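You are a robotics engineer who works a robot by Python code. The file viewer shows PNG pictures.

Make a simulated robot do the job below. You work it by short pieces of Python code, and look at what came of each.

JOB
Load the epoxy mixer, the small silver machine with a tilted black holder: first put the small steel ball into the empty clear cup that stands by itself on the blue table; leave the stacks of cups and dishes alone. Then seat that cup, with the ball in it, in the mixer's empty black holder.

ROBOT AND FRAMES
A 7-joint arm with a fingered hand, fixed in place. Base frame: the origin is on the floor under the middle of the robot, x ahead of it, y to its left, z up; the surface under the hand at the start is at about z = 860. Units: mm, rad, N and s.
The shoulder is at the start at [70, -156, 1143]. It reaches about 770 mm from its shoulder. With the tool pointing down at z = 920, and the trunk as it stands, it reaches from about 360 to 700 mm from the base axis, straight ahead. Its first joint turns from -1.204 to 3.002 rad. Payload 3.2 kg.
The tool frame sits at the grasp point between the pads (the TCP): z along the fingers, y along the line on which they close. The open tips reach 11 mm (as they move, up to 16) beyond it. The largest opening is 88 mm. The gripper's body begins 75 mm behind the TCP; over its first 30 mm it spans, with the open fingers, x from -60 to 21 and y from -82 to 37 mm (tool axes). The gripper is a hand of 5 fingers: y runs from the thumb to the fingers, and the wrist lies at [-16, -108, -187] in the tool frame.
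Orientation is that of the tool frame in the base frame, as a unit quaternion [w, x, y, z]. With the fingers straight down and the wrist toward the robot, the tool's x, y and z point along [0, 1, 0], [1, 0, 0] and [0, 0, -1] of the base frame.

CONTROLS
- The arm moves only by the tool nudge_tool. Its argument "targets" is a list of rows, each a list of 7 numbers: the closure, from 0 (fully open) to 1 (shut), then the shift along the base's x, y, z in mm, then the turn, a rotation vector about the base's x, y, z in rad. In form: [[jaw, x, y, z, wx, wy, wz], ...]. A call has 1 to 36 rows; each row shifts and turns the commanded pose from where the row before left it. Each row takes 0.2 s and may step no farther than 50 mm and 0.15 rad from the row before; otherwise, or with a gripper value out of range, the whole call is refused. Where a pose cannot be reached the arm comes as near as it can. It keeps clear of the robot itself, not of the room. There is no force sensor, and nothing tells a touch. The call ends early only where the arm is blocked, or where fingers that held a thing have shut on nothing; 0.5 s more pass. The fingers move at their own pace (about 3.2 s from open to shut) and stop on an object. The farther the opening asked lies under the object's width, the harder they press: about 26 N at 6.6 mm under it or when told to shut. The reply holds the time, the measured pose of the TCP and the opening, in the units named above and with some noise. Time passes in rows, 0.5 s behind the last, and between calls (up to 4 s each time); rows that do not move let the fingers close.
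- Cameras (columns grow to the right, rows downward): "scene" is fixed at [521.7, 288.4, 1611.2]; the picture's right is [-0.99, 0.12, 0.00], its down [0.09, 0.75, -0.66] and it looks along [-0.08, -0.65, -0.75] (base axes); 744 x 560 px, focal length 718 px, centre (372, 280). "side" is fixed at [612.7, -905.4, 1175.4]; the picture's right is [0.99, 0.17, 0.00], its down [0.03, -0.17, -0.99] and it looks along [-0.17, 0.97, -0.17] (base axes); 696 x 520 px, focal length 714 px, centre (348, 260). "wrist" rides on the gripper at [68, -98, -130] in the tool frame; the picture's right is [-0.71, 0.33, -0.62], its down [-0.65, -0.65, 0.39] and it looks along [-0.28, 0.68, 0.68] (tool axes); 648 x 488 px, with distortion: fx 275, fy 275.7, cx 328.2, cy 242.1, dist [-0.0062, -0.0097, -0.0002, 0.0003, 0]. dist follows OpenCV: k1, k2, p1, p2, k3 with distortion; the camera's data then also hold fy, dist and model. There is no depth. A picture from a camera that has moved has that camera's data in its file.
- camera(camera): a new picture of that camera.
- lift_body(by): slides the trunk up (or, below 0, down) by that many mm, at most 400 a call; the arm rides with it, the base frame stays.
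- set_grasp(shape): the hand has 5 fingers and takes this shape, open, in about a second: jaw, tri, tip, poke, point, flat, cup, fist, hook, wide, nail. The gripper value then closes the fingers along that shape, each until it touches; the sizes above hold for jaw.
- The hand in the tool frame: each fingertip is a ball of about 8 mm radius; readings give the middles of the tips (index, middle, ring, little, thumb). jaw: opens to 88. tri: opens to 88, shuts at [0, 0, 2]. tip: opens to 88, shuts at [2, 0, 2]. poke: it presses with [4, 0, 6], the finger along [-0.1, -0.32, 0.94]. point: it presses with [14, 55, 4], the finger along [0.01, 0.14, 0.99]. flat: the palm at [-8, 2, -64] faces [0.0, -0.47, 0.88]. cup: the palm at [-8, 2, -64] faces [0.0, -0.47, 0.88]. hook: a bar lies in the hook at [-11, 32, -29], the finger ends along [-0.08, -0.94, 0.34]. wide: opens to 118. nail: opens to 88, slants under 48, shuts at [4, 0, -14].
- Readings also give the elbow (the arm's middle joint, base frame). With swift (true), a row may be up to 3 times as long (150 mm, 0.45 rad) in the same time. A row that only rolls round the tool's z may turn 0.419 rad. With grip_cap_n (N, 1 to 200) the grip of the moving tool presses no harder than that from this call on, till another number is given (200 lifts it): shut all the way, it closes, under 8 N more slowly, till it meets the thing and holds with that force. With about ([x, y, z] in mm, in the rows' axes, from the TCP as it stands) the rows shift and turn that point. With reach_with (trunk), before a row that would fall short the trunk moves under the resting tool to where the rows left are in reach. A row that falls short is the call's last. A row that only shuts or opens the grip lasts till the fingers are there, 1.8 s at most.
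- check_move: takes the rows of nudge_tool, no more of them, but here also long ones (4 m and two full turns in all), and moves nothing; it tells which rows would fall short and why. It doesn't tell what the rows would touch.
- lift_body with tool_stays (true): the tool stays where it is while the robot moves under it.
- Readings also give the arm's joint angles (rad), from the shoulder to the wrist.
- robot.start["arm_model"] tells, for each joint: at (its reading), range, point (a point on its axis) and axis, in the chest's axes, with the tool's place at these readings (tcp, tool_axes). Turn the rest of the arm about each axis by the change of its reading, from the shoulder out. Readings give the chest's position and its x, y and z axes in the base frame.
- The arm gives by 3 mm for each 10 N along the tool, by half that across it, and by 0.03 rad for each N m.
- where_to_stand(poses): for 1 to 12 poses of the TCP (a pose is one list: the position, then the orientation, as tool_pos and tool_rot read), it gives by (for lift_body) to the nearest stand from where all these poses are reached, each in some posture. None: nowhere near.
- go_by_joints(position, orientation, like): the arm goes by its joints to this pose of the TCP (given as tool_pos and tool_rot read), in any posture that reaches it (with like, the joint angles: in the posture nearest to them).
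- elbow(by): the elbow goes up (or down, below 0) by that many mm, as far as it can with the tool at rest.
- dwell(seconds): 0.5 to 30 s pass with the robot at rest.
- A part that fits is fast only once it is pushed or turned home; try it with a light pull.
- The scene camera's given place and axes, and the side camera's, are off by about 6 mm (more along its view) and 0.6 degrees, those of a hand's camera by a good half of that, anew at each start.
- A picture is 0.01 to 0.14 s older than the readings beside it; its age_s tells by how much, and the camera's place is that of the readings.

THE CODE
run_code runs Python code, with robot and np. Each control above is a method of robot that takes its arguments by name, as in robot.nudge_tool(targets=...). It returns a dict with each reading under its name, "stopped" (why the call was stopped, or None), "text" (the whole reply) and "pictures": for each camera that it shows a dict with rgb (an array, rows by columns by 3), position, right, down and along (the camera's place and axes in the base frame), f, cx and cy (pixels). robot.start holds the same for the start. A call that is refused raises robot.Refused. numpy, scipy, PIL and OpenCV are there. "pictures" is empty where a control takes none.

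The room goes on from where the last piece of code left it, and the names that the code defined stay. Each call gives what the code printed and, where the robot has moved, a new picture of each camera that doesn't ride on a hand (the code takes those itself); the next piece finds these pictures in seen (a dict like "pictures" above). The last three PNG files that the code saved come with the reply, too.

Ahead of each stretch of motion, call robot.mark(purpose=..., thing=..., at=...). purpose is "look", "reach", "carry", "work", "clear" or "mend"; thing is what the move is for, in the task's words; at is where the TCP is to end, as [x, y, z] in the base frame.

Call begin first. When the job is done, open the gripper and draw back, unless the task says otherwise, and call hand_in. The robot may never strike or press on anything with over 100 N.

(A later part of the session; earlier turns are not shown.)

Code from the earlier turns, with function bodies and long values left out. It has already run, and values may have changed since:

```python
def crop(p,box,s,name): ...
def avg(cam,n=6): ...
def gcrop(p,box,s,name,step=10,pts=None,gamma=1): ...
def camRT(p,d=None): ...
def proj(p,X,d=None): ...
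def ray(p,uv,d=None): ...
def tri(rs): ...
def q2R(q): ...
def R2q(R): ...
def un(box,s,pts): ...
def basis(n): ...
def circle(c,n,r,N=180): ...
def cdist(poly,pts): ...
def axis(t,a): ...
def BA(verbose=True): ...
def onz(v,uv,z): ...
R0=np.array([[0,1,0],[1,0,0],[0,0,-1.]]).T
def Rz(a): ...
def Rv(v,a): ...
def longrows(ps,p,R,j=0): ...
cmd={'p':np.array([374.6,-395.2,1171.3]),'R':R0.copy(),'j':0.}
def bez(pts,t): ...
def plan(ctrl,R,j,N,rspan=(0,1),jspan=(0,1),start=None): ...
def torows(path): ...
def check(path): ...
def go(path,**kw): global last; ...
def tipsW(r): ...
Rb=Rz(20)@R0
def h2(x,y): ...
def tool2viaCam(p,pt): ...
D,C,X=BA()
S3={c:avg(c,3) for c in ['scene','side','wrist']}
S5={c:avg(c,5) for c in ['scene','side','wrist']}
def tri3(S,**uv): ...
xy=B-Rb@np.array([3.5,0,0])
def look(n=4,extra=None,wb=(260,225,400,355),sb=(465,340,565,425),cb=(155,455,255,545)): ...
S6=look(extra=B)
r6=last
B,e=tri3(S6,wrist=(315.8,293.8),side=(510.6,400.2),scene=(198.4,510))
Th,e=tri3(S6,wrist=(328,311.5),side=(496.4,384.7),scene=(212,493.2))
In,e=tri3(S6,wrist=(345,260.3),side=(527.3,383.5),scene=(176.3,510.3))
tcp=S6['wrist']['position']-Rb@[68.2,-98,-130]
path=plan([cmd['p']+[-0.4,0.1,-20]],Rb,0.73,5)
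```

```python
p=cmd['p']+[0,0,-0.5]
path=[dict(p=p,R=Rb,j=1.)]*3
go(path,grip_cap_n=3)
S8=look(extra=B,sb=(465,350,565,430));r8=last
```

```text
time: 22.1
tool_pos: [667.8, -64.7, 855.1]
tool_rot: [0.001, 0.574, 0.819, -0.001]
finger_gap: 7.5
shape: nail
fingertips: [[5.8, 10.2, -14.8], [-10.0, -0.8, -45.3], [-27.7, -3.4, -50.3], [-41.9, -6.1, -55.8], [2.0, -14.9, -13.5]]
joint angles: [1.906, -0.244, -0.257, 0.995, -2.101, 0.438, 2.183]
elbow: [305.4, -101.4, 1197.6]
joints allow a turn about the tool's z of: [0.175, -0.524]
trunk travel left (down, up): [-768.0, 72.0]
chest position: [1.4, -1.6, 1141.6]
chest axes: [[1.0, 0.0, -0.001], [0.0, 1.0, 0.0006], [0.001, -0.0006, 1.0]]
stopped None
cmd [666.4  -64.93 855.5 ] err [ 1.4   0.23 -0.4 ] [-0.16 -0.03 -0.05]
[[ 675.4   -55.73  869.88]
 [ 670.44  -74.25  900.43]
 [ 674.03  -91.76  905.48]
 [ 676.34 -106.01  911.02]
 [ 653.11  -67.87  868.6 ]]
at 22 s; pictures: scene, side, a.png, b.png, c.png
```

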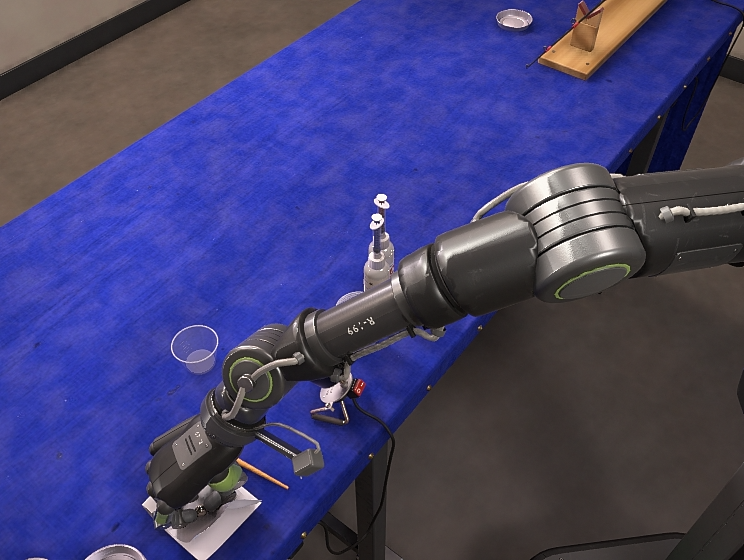

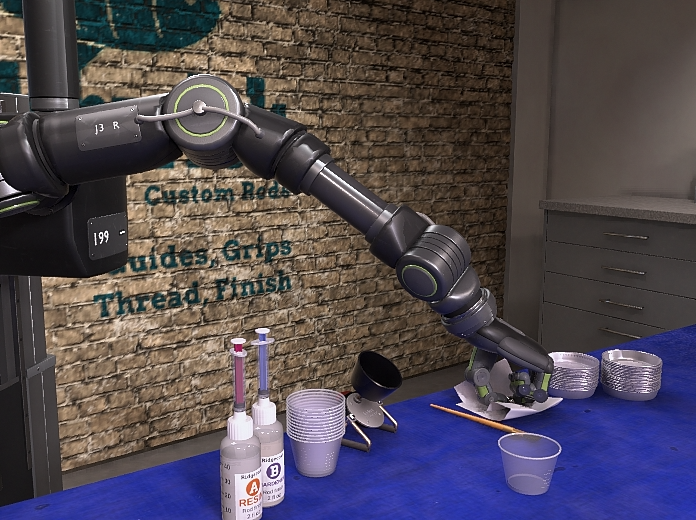

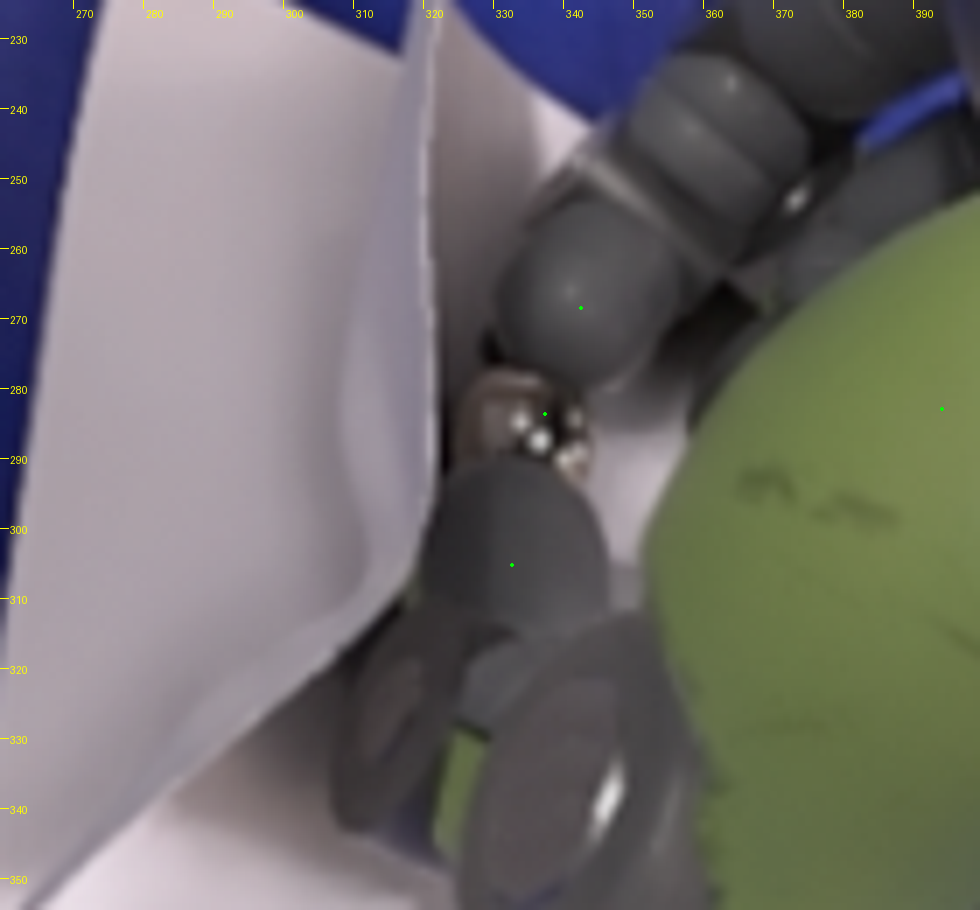

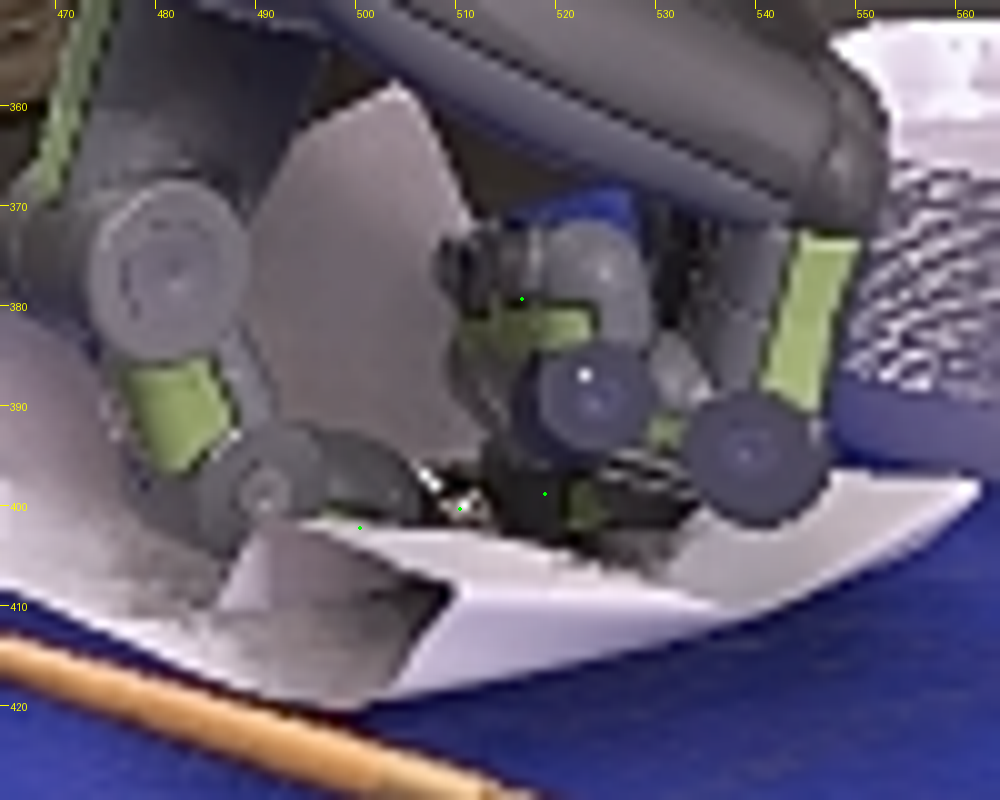

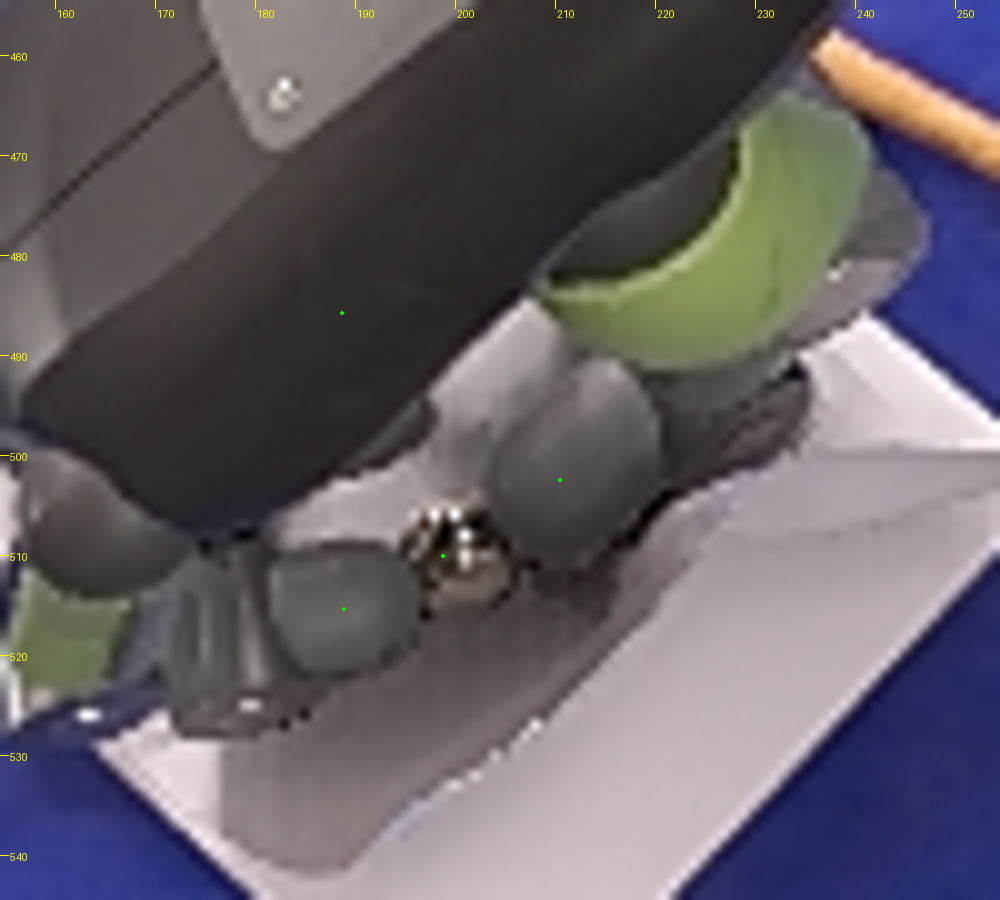

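```python
robot.mark(purpose='carry',thing='small steel ball',at=[671,-264,890])
p=cmd['p'].copy()
path=[dict(p=p+[0,0,z],R=Rb,j=1.) for z in [4,11,19,27]]
go(path)
S9=look(extra=B,sb=(440,335,580,435),wb=(230,215,396,370),cb=(135,445,277,560));r9=last
```

```text
time: 23.7
tool_pos: [667.7, -65.4, 883.3]
tool_rot: [0.001, 0.574, 0.819, 0.0]
finger_gap: 0.1
shape: nail
fingertips: [[5.4, 6.1, -15.7], [-10.2, -1.5, -40.4], [-28.1, -4.1, -47.8], [-42.0, -6.7, -53.0], [1.9, -7.7, -13.1]]
joint angles: [1.977, -0.265, -0.278, 1.037, -2.098, 0.48, 2.204]
elbow: [304.3, -99.3, 1212.6]
joints allow a turn about the tool's z of: [0.175, -0.524]
trunk travel left (down, up): [-768.0, 72.0]
chest position: [1.7, -1.7, 1141.6]
chest axes: [[1.0, 0.0, -0.0013], [0.0, 1.0, 0.0007], [0.0013, -0.0007, 1.0]]
stopped in row 4: the held thing left the tool; the commanded pose is now the measured one
stopped stopped in row 4: the held thing left the tool; the commanded pose is now the measured one
cmd [666.4  -64.93 882.5 ] err [ 1.3  -0.47  0.8 ] [-0.07 -0.09 -0.05]
[[ 671.57  -58.22  899.  ]
 [ 669.7   -75.45  923.71]
 [ 673.36  -93.16  931.14]
 [ 675.65 -107.1   936.36]
 [ 659.79  -66.23  896.39]]
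at 24 s; pictures: scene, side, a.png, b.png, c.png
```

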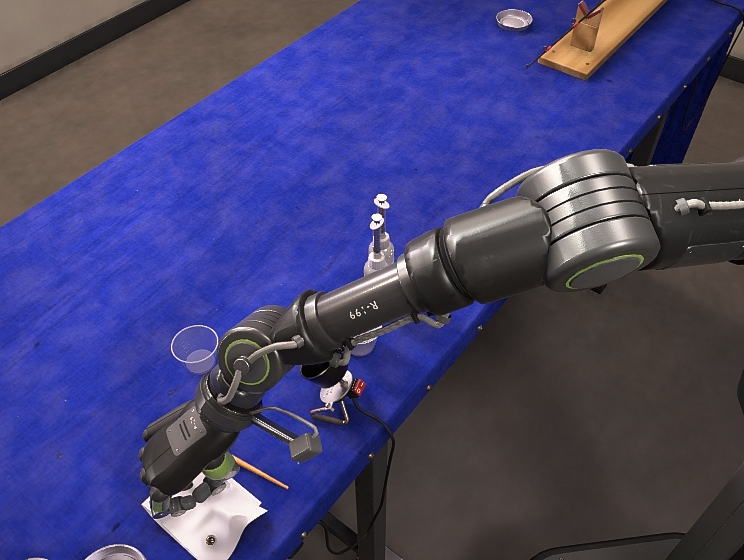

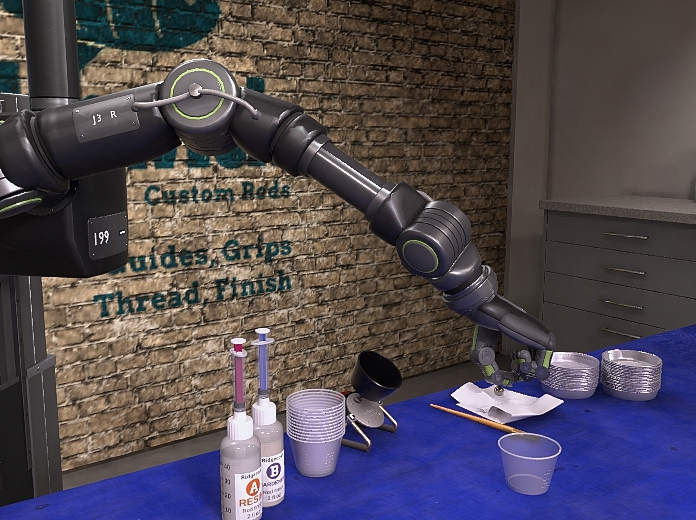

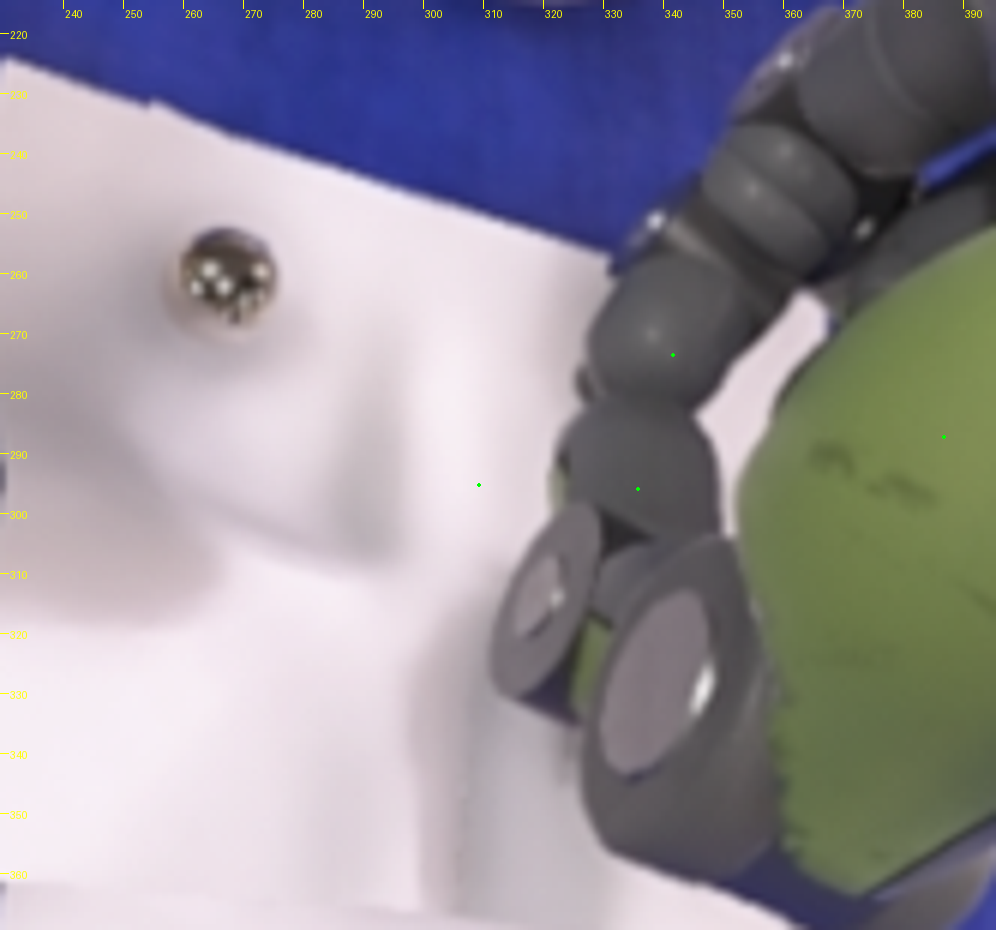

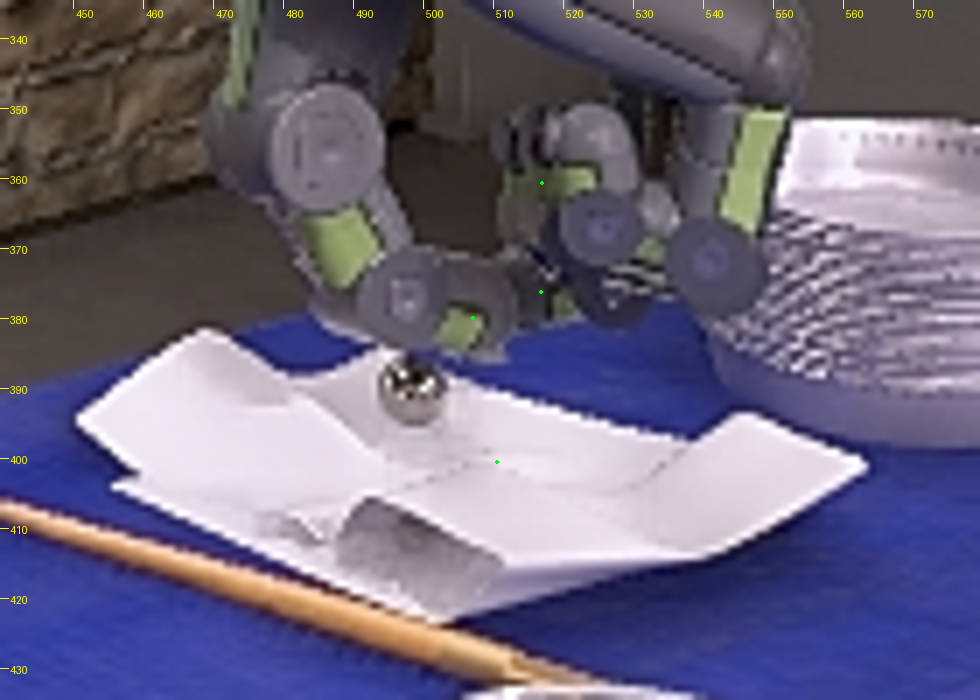

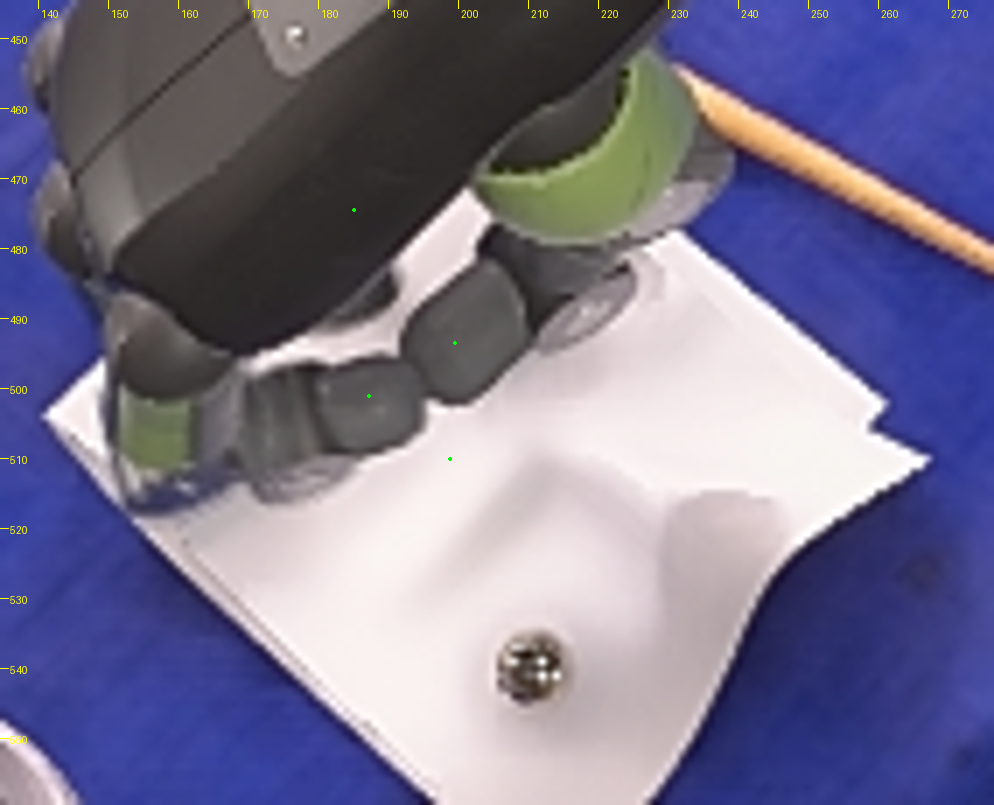

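```python
S10={c:avg(c,5) for c in ['scene','side','wrist']}
B,e=tri3(S10,wrist=(266.5,262),side=(498.3,390.3),scene=(210.5,540.3));print(B,e)
gcrop(S10['wrist'],(160,170,410,400),4,'a.png',pts=proj(S10['wrist'],B,D['W']),gamma=2)
gcrop(S10['side'],(440,360,580,435),8,'b.png',pts=proj(S10['side'],B,D['side']),gamma=2)
gcrop(S10['scene'],(135,460,277,560),8,'c.png',pts=proj(S10['scene'],B,D['scene']),gamma=2)
for S,uv in [(S3,dict(wrist=(322,290),scene=(201.4,507))),(S8,dict(wrist=(334.3,286.5),scene=(200,509.8),side=(509.5,400.7))),(S8,dict(wrist=(341.5,268.5),scene=(189.3,515.3))),(S8,dict(wrist=(332.5,304.3),scene=(211,503.3),side=(500,400)))]: print(tri3(S,**uv))
print(S10['wrist']['position']-Rb@[68.2,-98,-130])
```

```text
[652.08 -26.45 868.74] [np.float64(0.22144514208864255), np.float64(0.2006093635319119), np.float64(0.30209522917781867)]
(array([663.02, -64.8 , 867.27]), [np.float64(0.10929892736489005), np.float64(0.10929892736502932)])
(array([663.78, -60.98, 868.26]), [np.float64(0.8604918875156304), np.float64(0.4493835787589519), np.float64(0.5192610335451996)])
(array([674.88, -55.54, 869.91]), [np.float64(0.26083151756587053), np.float64(0.2608315175658797)])
(array([652.23, -66.46, 870.5 ]), [np.float64(0.6140685108347979), np.float64(0.4056458642167349), np.float64(0.46897213758762796)])
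[666.22 -63.87 883.3 ]
at 24 s; pictures: a.png, b.png, c.png
```

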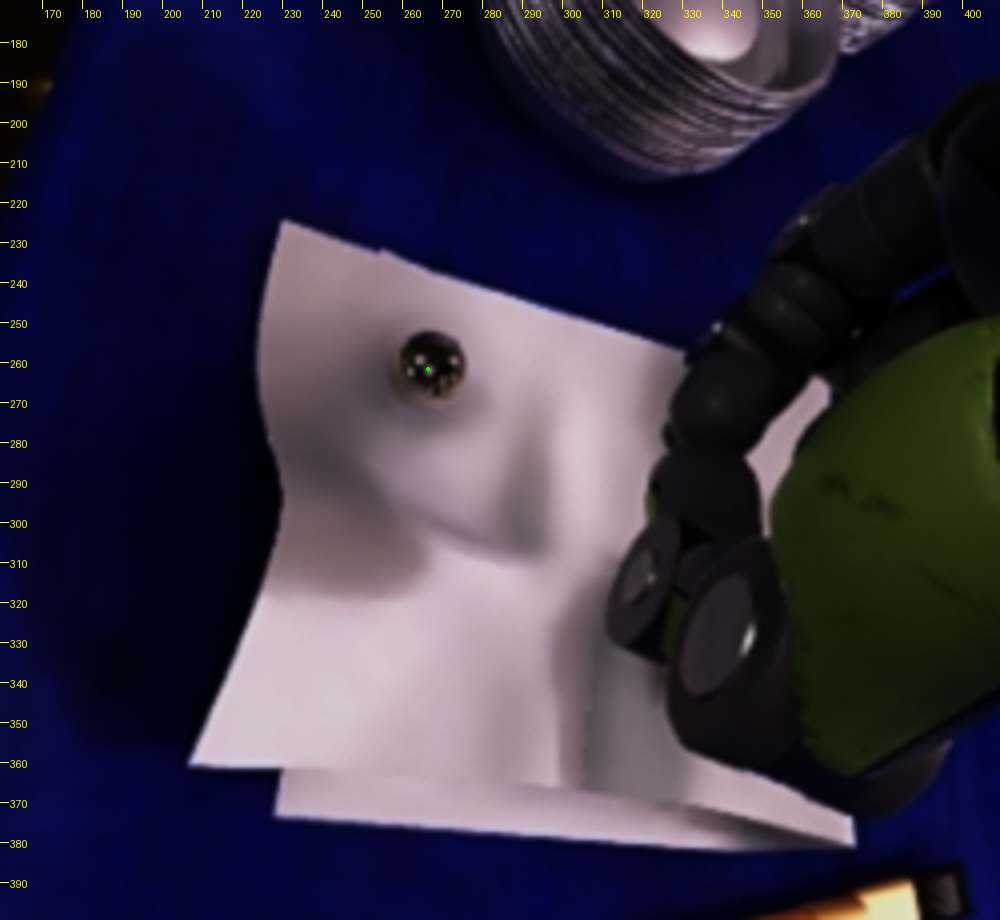

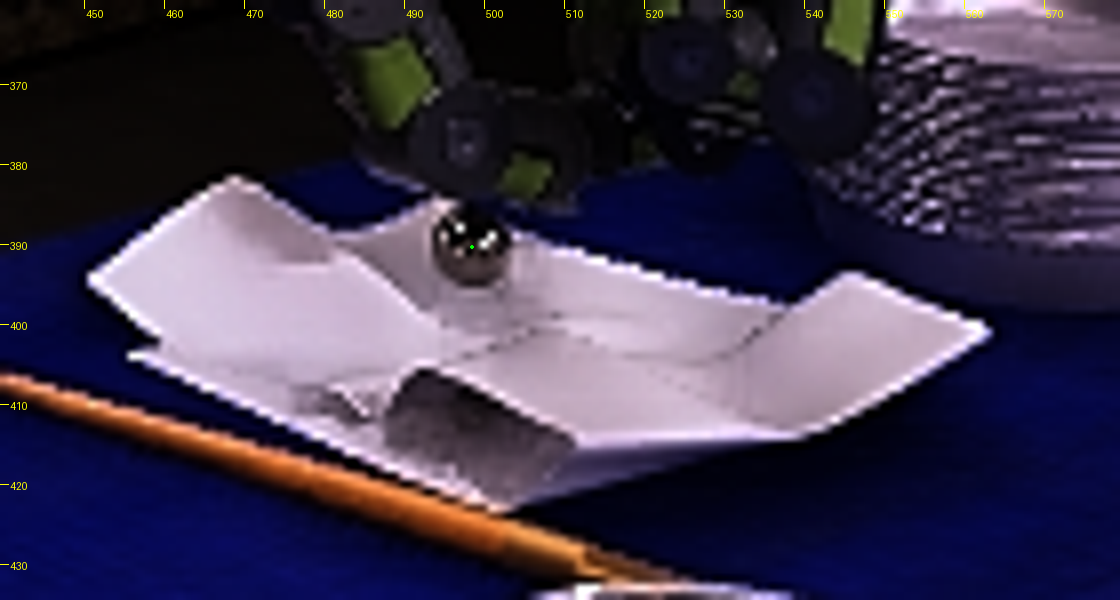

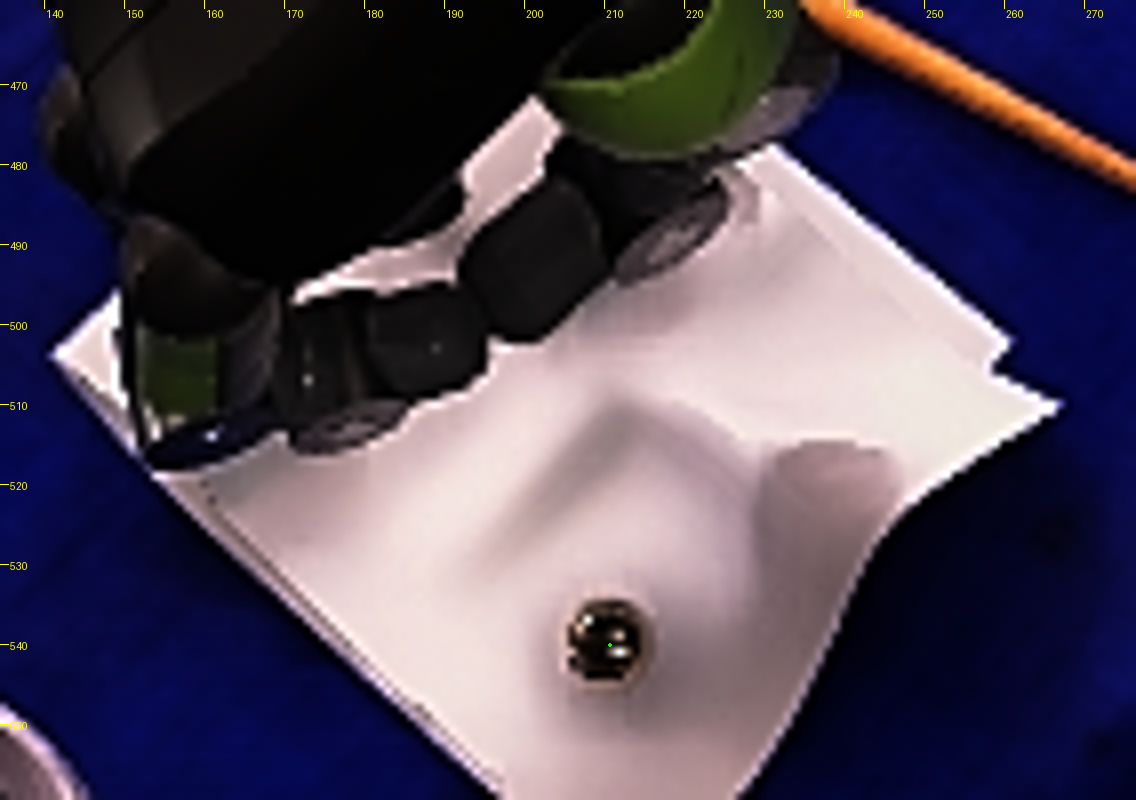

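```python
robot.mark(purpose='mend',thing='small steel ball',at=[650,-27,873])
cmd.update(p=np.array([667.0,-64.6,883.3]),R=Rb,j=1.)
Rb2=Rz(27)@R0
xy=B-Rb2@np.array([0,2.2,0])
pa=plan([[665,-60,903]],Rb,0.8,3)
pb=plan([[xy[0],xy[1],903],[xy[0],xy[1],889]],Rb2,0.82,14,start=pa[-1])
pc=plan([[xy[0],xy[1],872]],Rb2,0.82,4,start=pb[-1])
pd=plan([[xy[0],xy[1],935],[660,-150,930],[670,-261,925]],Rb,1,9,start=pc[-1])
if check(pa+pb+pc+pd):
    go(pa)
    r=robot.set_grasp(shape='tri');cmd['j']=0.
    pb=plan([[xy[0],xy[1],905],[xy[0],xy[1],891]],Rb2,0.82,14,jspan=(0,.9))
    go(pb,grip_cap_n=10)
    S11=look(extra=B,sb=(450,335,550,425),cb=(160,470,260,560));r11=last
```

```text
max step 43.1 0.02 every row is in reach
time: 25.6
tool_pos: [664.3, -61.5, 902.1]
tool_rot: [0.001, 0.574, 0.819, -0.001]
finger_gap: 17.0
shape: nail
fingertips: [[4.5, 17.4, -14.8], [-9.7, -1.6, -40.9], [-27.8, -3.1, -47.3], [-42.0, -6.7, -53.0], [1.8, -17.1, -13.5]]
joint angles: [2.032, -0.293, -0.29, 1.073, -2.094, 0.508, 2.229]
elbow: [295.6, -92.9, 1224.0]
joints allow a turn about the tool's z of: [0.175, -0.524]
trunk travel left (down, up): [-768.0, 72.0]
chest position: [1.7, -1.6, 1141.6]
chest axes: [[1.0, 0.0, -0.0013], [0.0, 1.0, 0.0007], [0.0013, -0.0007, 1.0]]
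stopped None
cmd [665. -60. 903.] err [-0.7 -1.5 -0.9] [-0.16 -0.03 -0.05]
time: 29.9
tool_pos: [649.9, -28.3, 891.2]
tool_rot: [0.001, 0.524, 0.852, 0.0]
finger_gap: 16.5
shape: tri
fingertips: [[9.3, 16.2, 2.1], [-9.4, 15.9, 4.0], [-27.8, -3.1, -47.3], [-42.0, -6.7, -53.0], [0.0, -15.8, 3.9]]
joint angles: [2.054, -0.265, -0.15, 1.114, -2.157, 0.464, 2.126]
elbow: [295.0, -94.1, 1230.1]
joints allow a turn about the tool's z of: [0.175, -0.524]
trunk travel left (down, up): [-768.0, 72.0]
chest position: [1.6, -1.6, 1141.3]
chest axes: [[1.0, 0.0, -0.0012], [0.0, 1.0, 0.0006], [0.0012, -0.0006, 1.0]]
stopped None
cmd [650.12 -27.45 891.  ] err [-0.22 -0.85  0.2 ] [-0.06 -0.1  -0.18]
[[660.17 -12.69 889.1 ]
 [668.34 -29.52 887.23]
 [659.59 -54.46 938.54]
 [662.78 -68.75 944.26]
 [635.81 -35.43 887.28]]
at 30 s; pictures: scene, side, a.png, b.png, c.png
```

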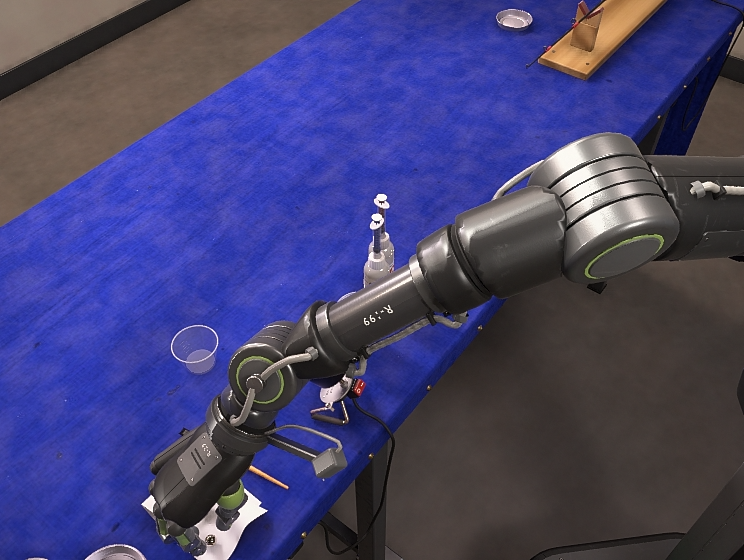

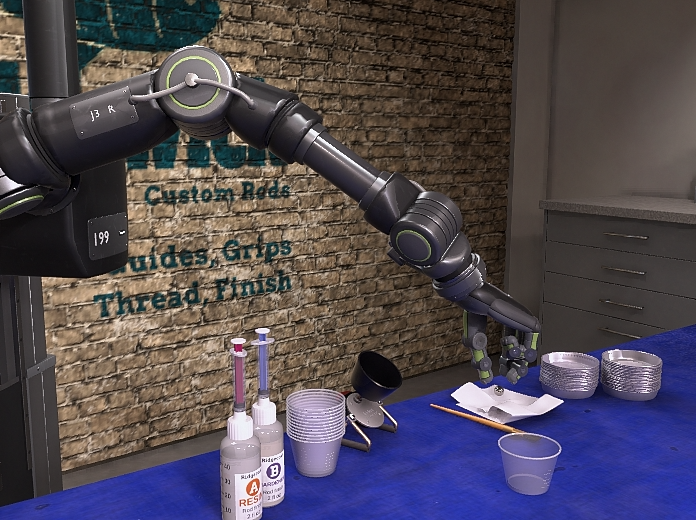

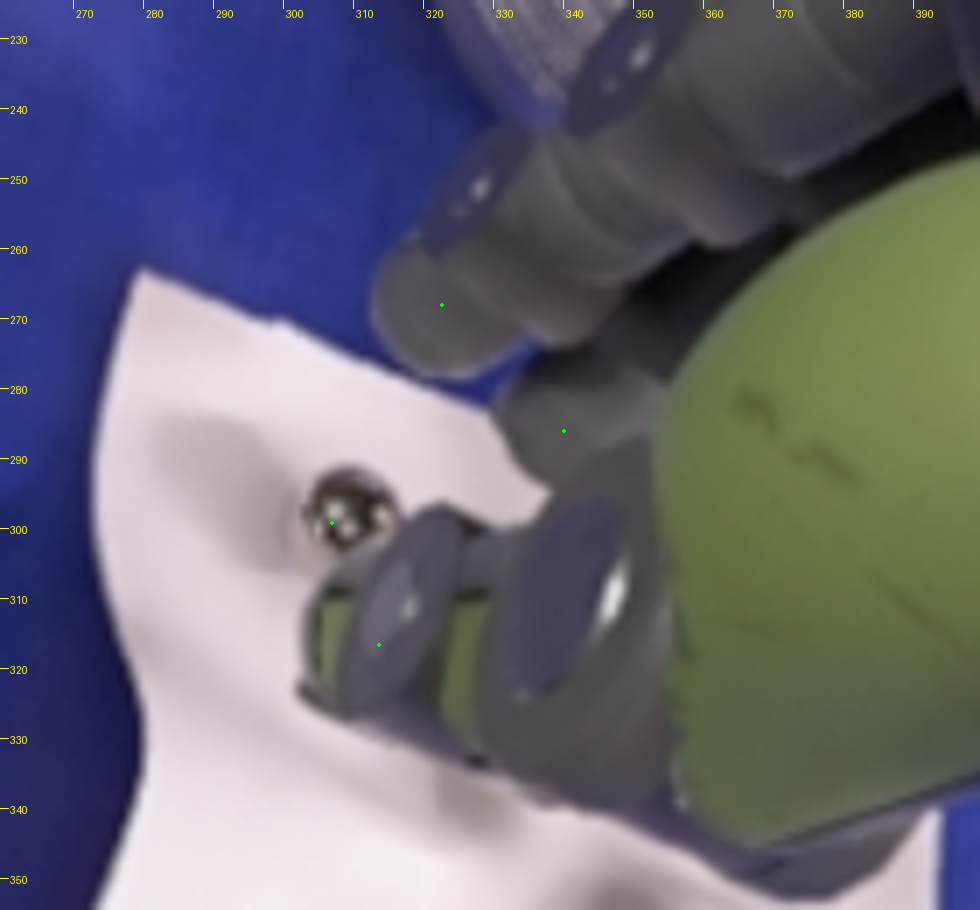

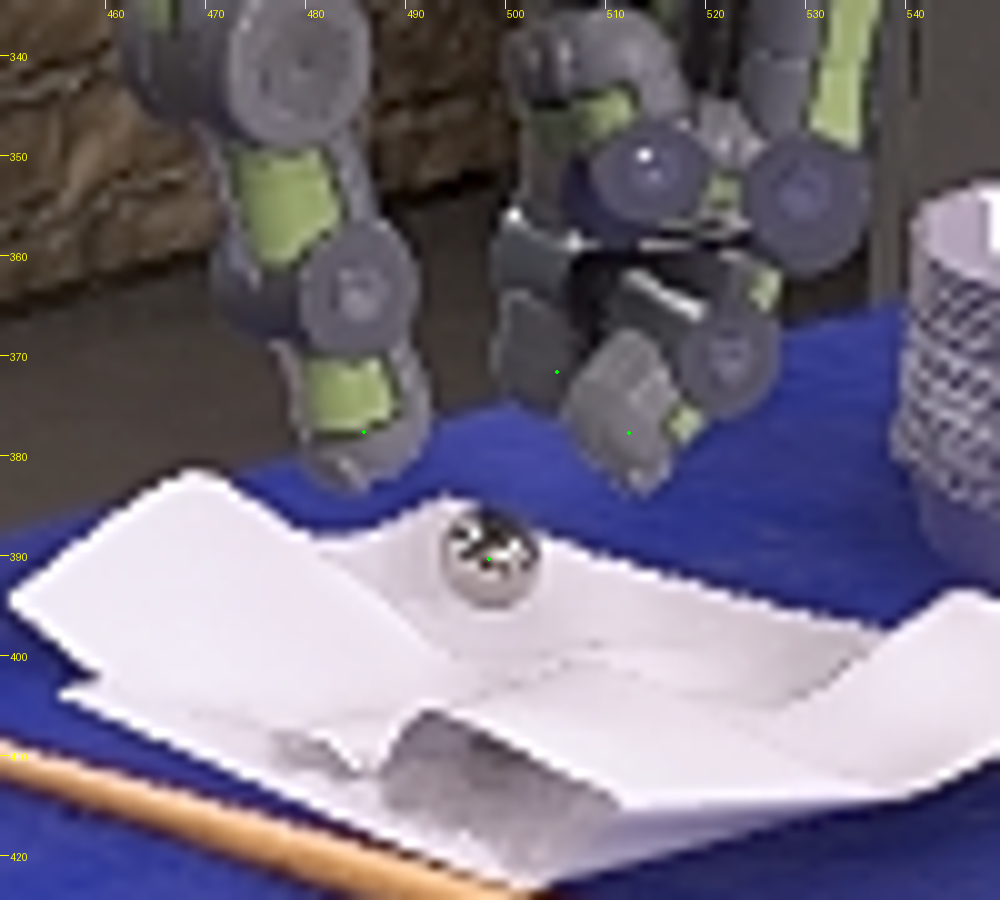

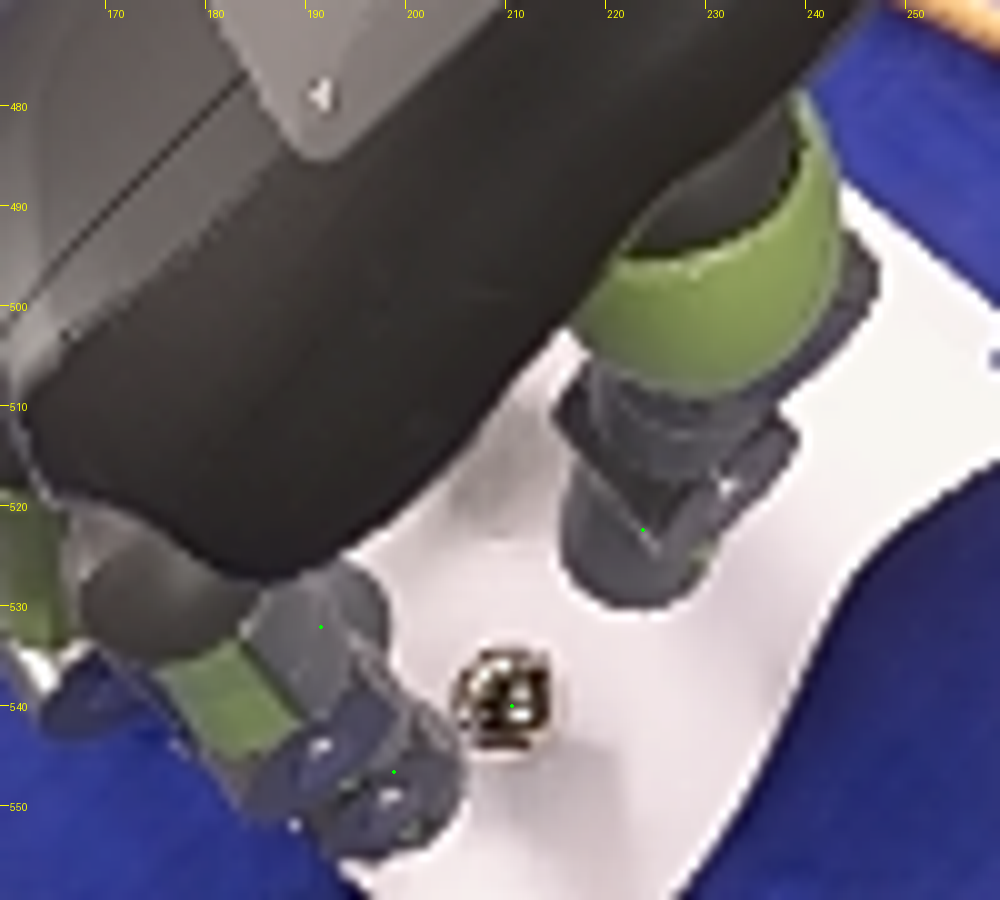

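```python
B,e=tri3(S11,wrist=(308.2,299.3),side=(498.5,390.3),scene=(210.3,539.9));print(B,np.array(e))
Th,e=tri3(S11,scene=(223.2,522.6),side=(485.8,376),wrist=(315,315.5));print(Th,np.array(e))
In,e=tri3(S11,scene=(198.8,546.8),side=(504.9,370),wrist=(323,268));print(In,np.array(e))
Mi,e=tri3(S11,scene=(191.3,532.5),side=(512,376.5),wrist=(340.3,286));print(Mi,np.array(e))
ctr=0.43*Th+0.285*(In+Mi);dlt=B-ctr;print('shift',dlt)
assert np.abs(dlt[:2]).max()<3 and -22<dlt[2]<-18
tgt=cmd['p']+dlt+[0,0,1.3]
path=plan([[tgt[0],tgt[1],885],tgt],Rb2,0.82,5)
go(path)
S12=look(extra=B,sb=(450,335,550,425),cb=(160,470,260,560));r12=last
```

```text
[652.41 -26.75 869.08] [0.28 0.3  0.18]
[635.8  -34.77 889.21] [0.34 0.18 0.27]
[659.64 -12.29 890.76] [0.44 0.46 0.69]
[667.94 -29.02 888.4 ] [0.54 0.34 0.56]
shift [  0.65  -0.03 -20.34]
time: 31.3
tool_pos: [651.6, -28.1, 872.7]
tool_rot: [0.001, 0.524, 0.852, 0.001]
finger_gap: 16.4
shape: tri
fingertips: [[9.3, 16.2, 2.1], [-9.6, 15.6, 3.4], [-27.8, -3.1, -47.3], [-42.0, -6.7, -53.0], [0.0, -15.8, 3.9]]
joint angles: [1.998, -0.257, -0.148, 1.08, -2.143, 0.442, 2.101]
elbow: [304.1, -95.7, 1220.5]
joints allow a turn about the tool's z of: [0.175, -0.524]
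trunk travel left (down, up): [-768.0, 72.0]
chest position: [1.0, -1.4, 1141.4]
chest axes: [[1.0, 0.0, -0.0007], [0.0, 1.0, 0.0005], [0.0007, -0.0005, 1.0]]
stopped None
cmd [650.77 -27.48 871.96] err [ 0.83 -0.62  0.74] [ 0.04 -0.16 -0.18]
[[661.87 -12.49 870.64]
 [669.86 -29.63 869.35]
 [661.24 -54.34 920.01]
 [664.42 -68.64 925.71]
 [637.51 -35.22 868.76]]
at 32 s; pictures: scene, side, a.png, b.png, c.png
```

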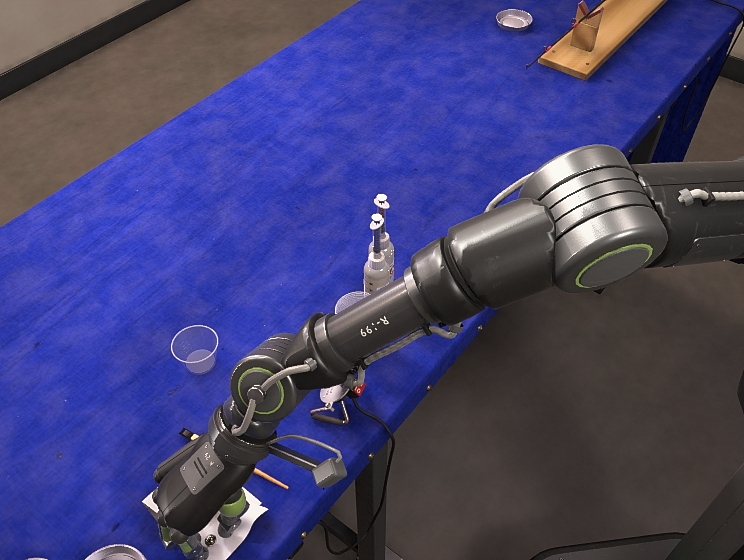

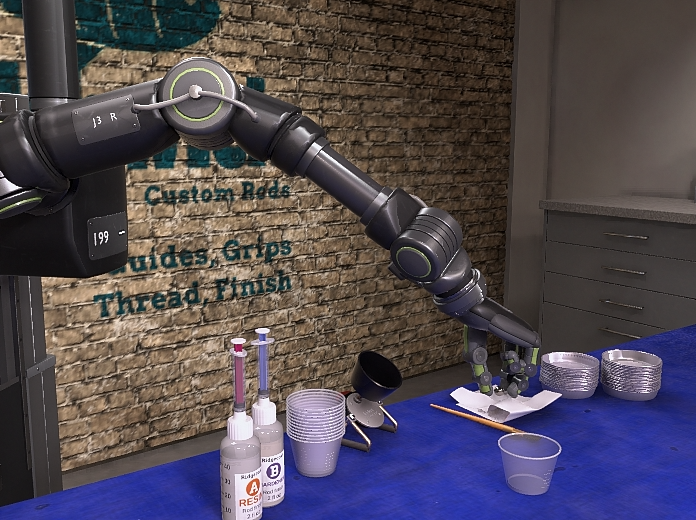

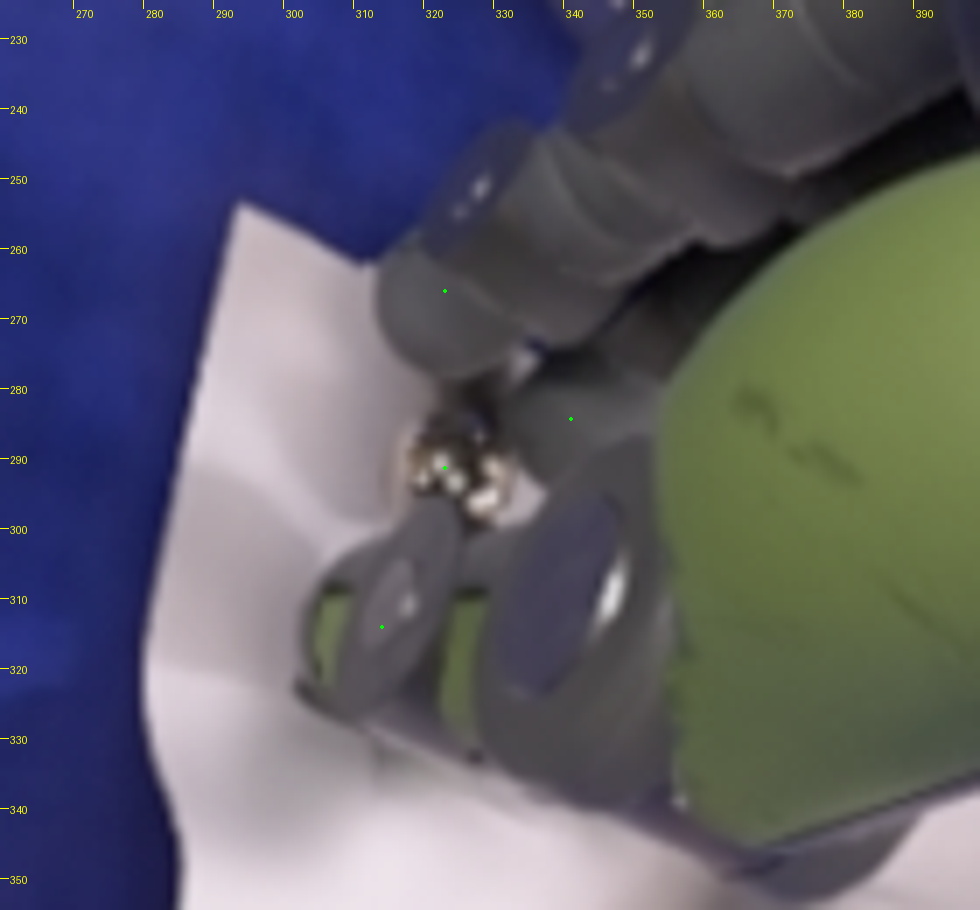

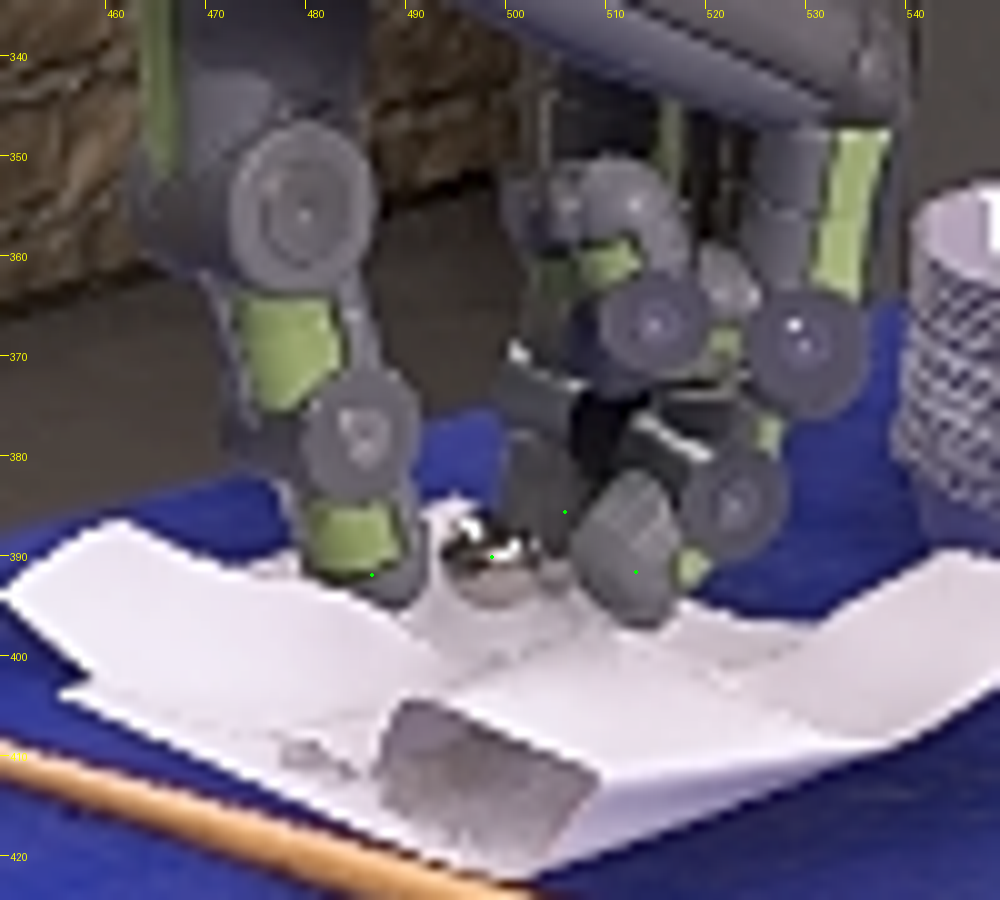

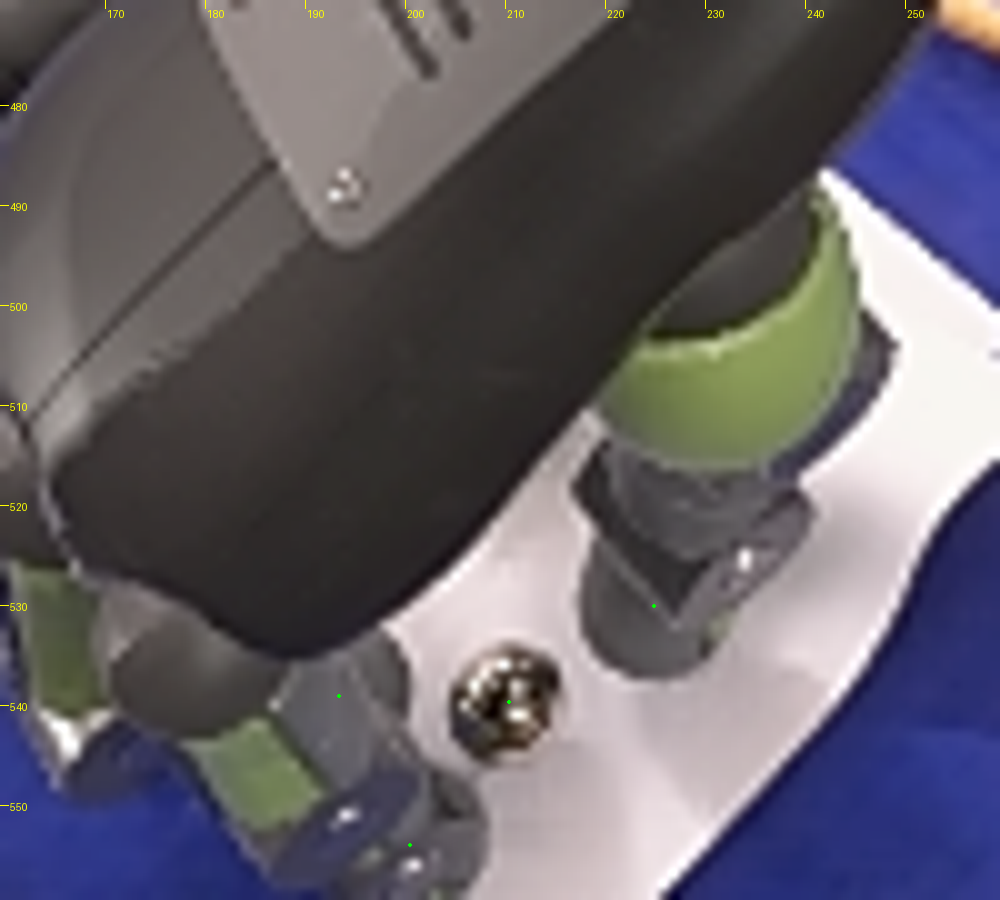

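```python
p=cmd['p']+[0,0,-0.5]
path=[dict(p=p,R=Rb2,j=1.)]*3
go(path,grip_cap_n=1)
S13=look(extra=B,sb=(450,335,550,425),cb=(160,470,260,560));r13=last
```

```text
time: 33.3
tool_pos: [652.0, -28.3, 872.7]
tool_rot: [0.002, 0.524, 0.852, 0.0]
finger_gap: 2.2
shape: tri
fingertips: [[9.5, 18.5, 2.6], [-9.3, 3.6, 4.0], [-28.4, -3.6, -48.2], [-42.1, -6.5, -54.1], [0.0, -8.0, 1.8]]
joint angles: [2.0, -0.257, -0.148, 1.082, -2.142, 0.438, 2.098]
elbow: [304.1, -95.7, 1220.5]
joints allow a turn about the tool's z of: [0.175, -0.524]
trunk travel left (down, up): [-768.0, 72.0]
chest position: [1.2, -1.4, 1141.3]
chest axes: [[1.0, 0.0, -0.0009], [0.0, 1.0, 0.0005], [0.0009, -0.0005, 1.0]]
stopped None
cmd [650.77 -27.48 871.46] err [ 1.23 -0.82  1.24] [-0.12 -0.2  -0.18]
[[664.23 -11.48 870.11]
 [659.42 -34.98 868.74]
 [661.43 -55.17 920.99]
 [665.01 -68.69 926.93]
 [644.87 -31.91 870.88]]
at 33 s; pictures: scene, side, a.png, b.png, c.png
```

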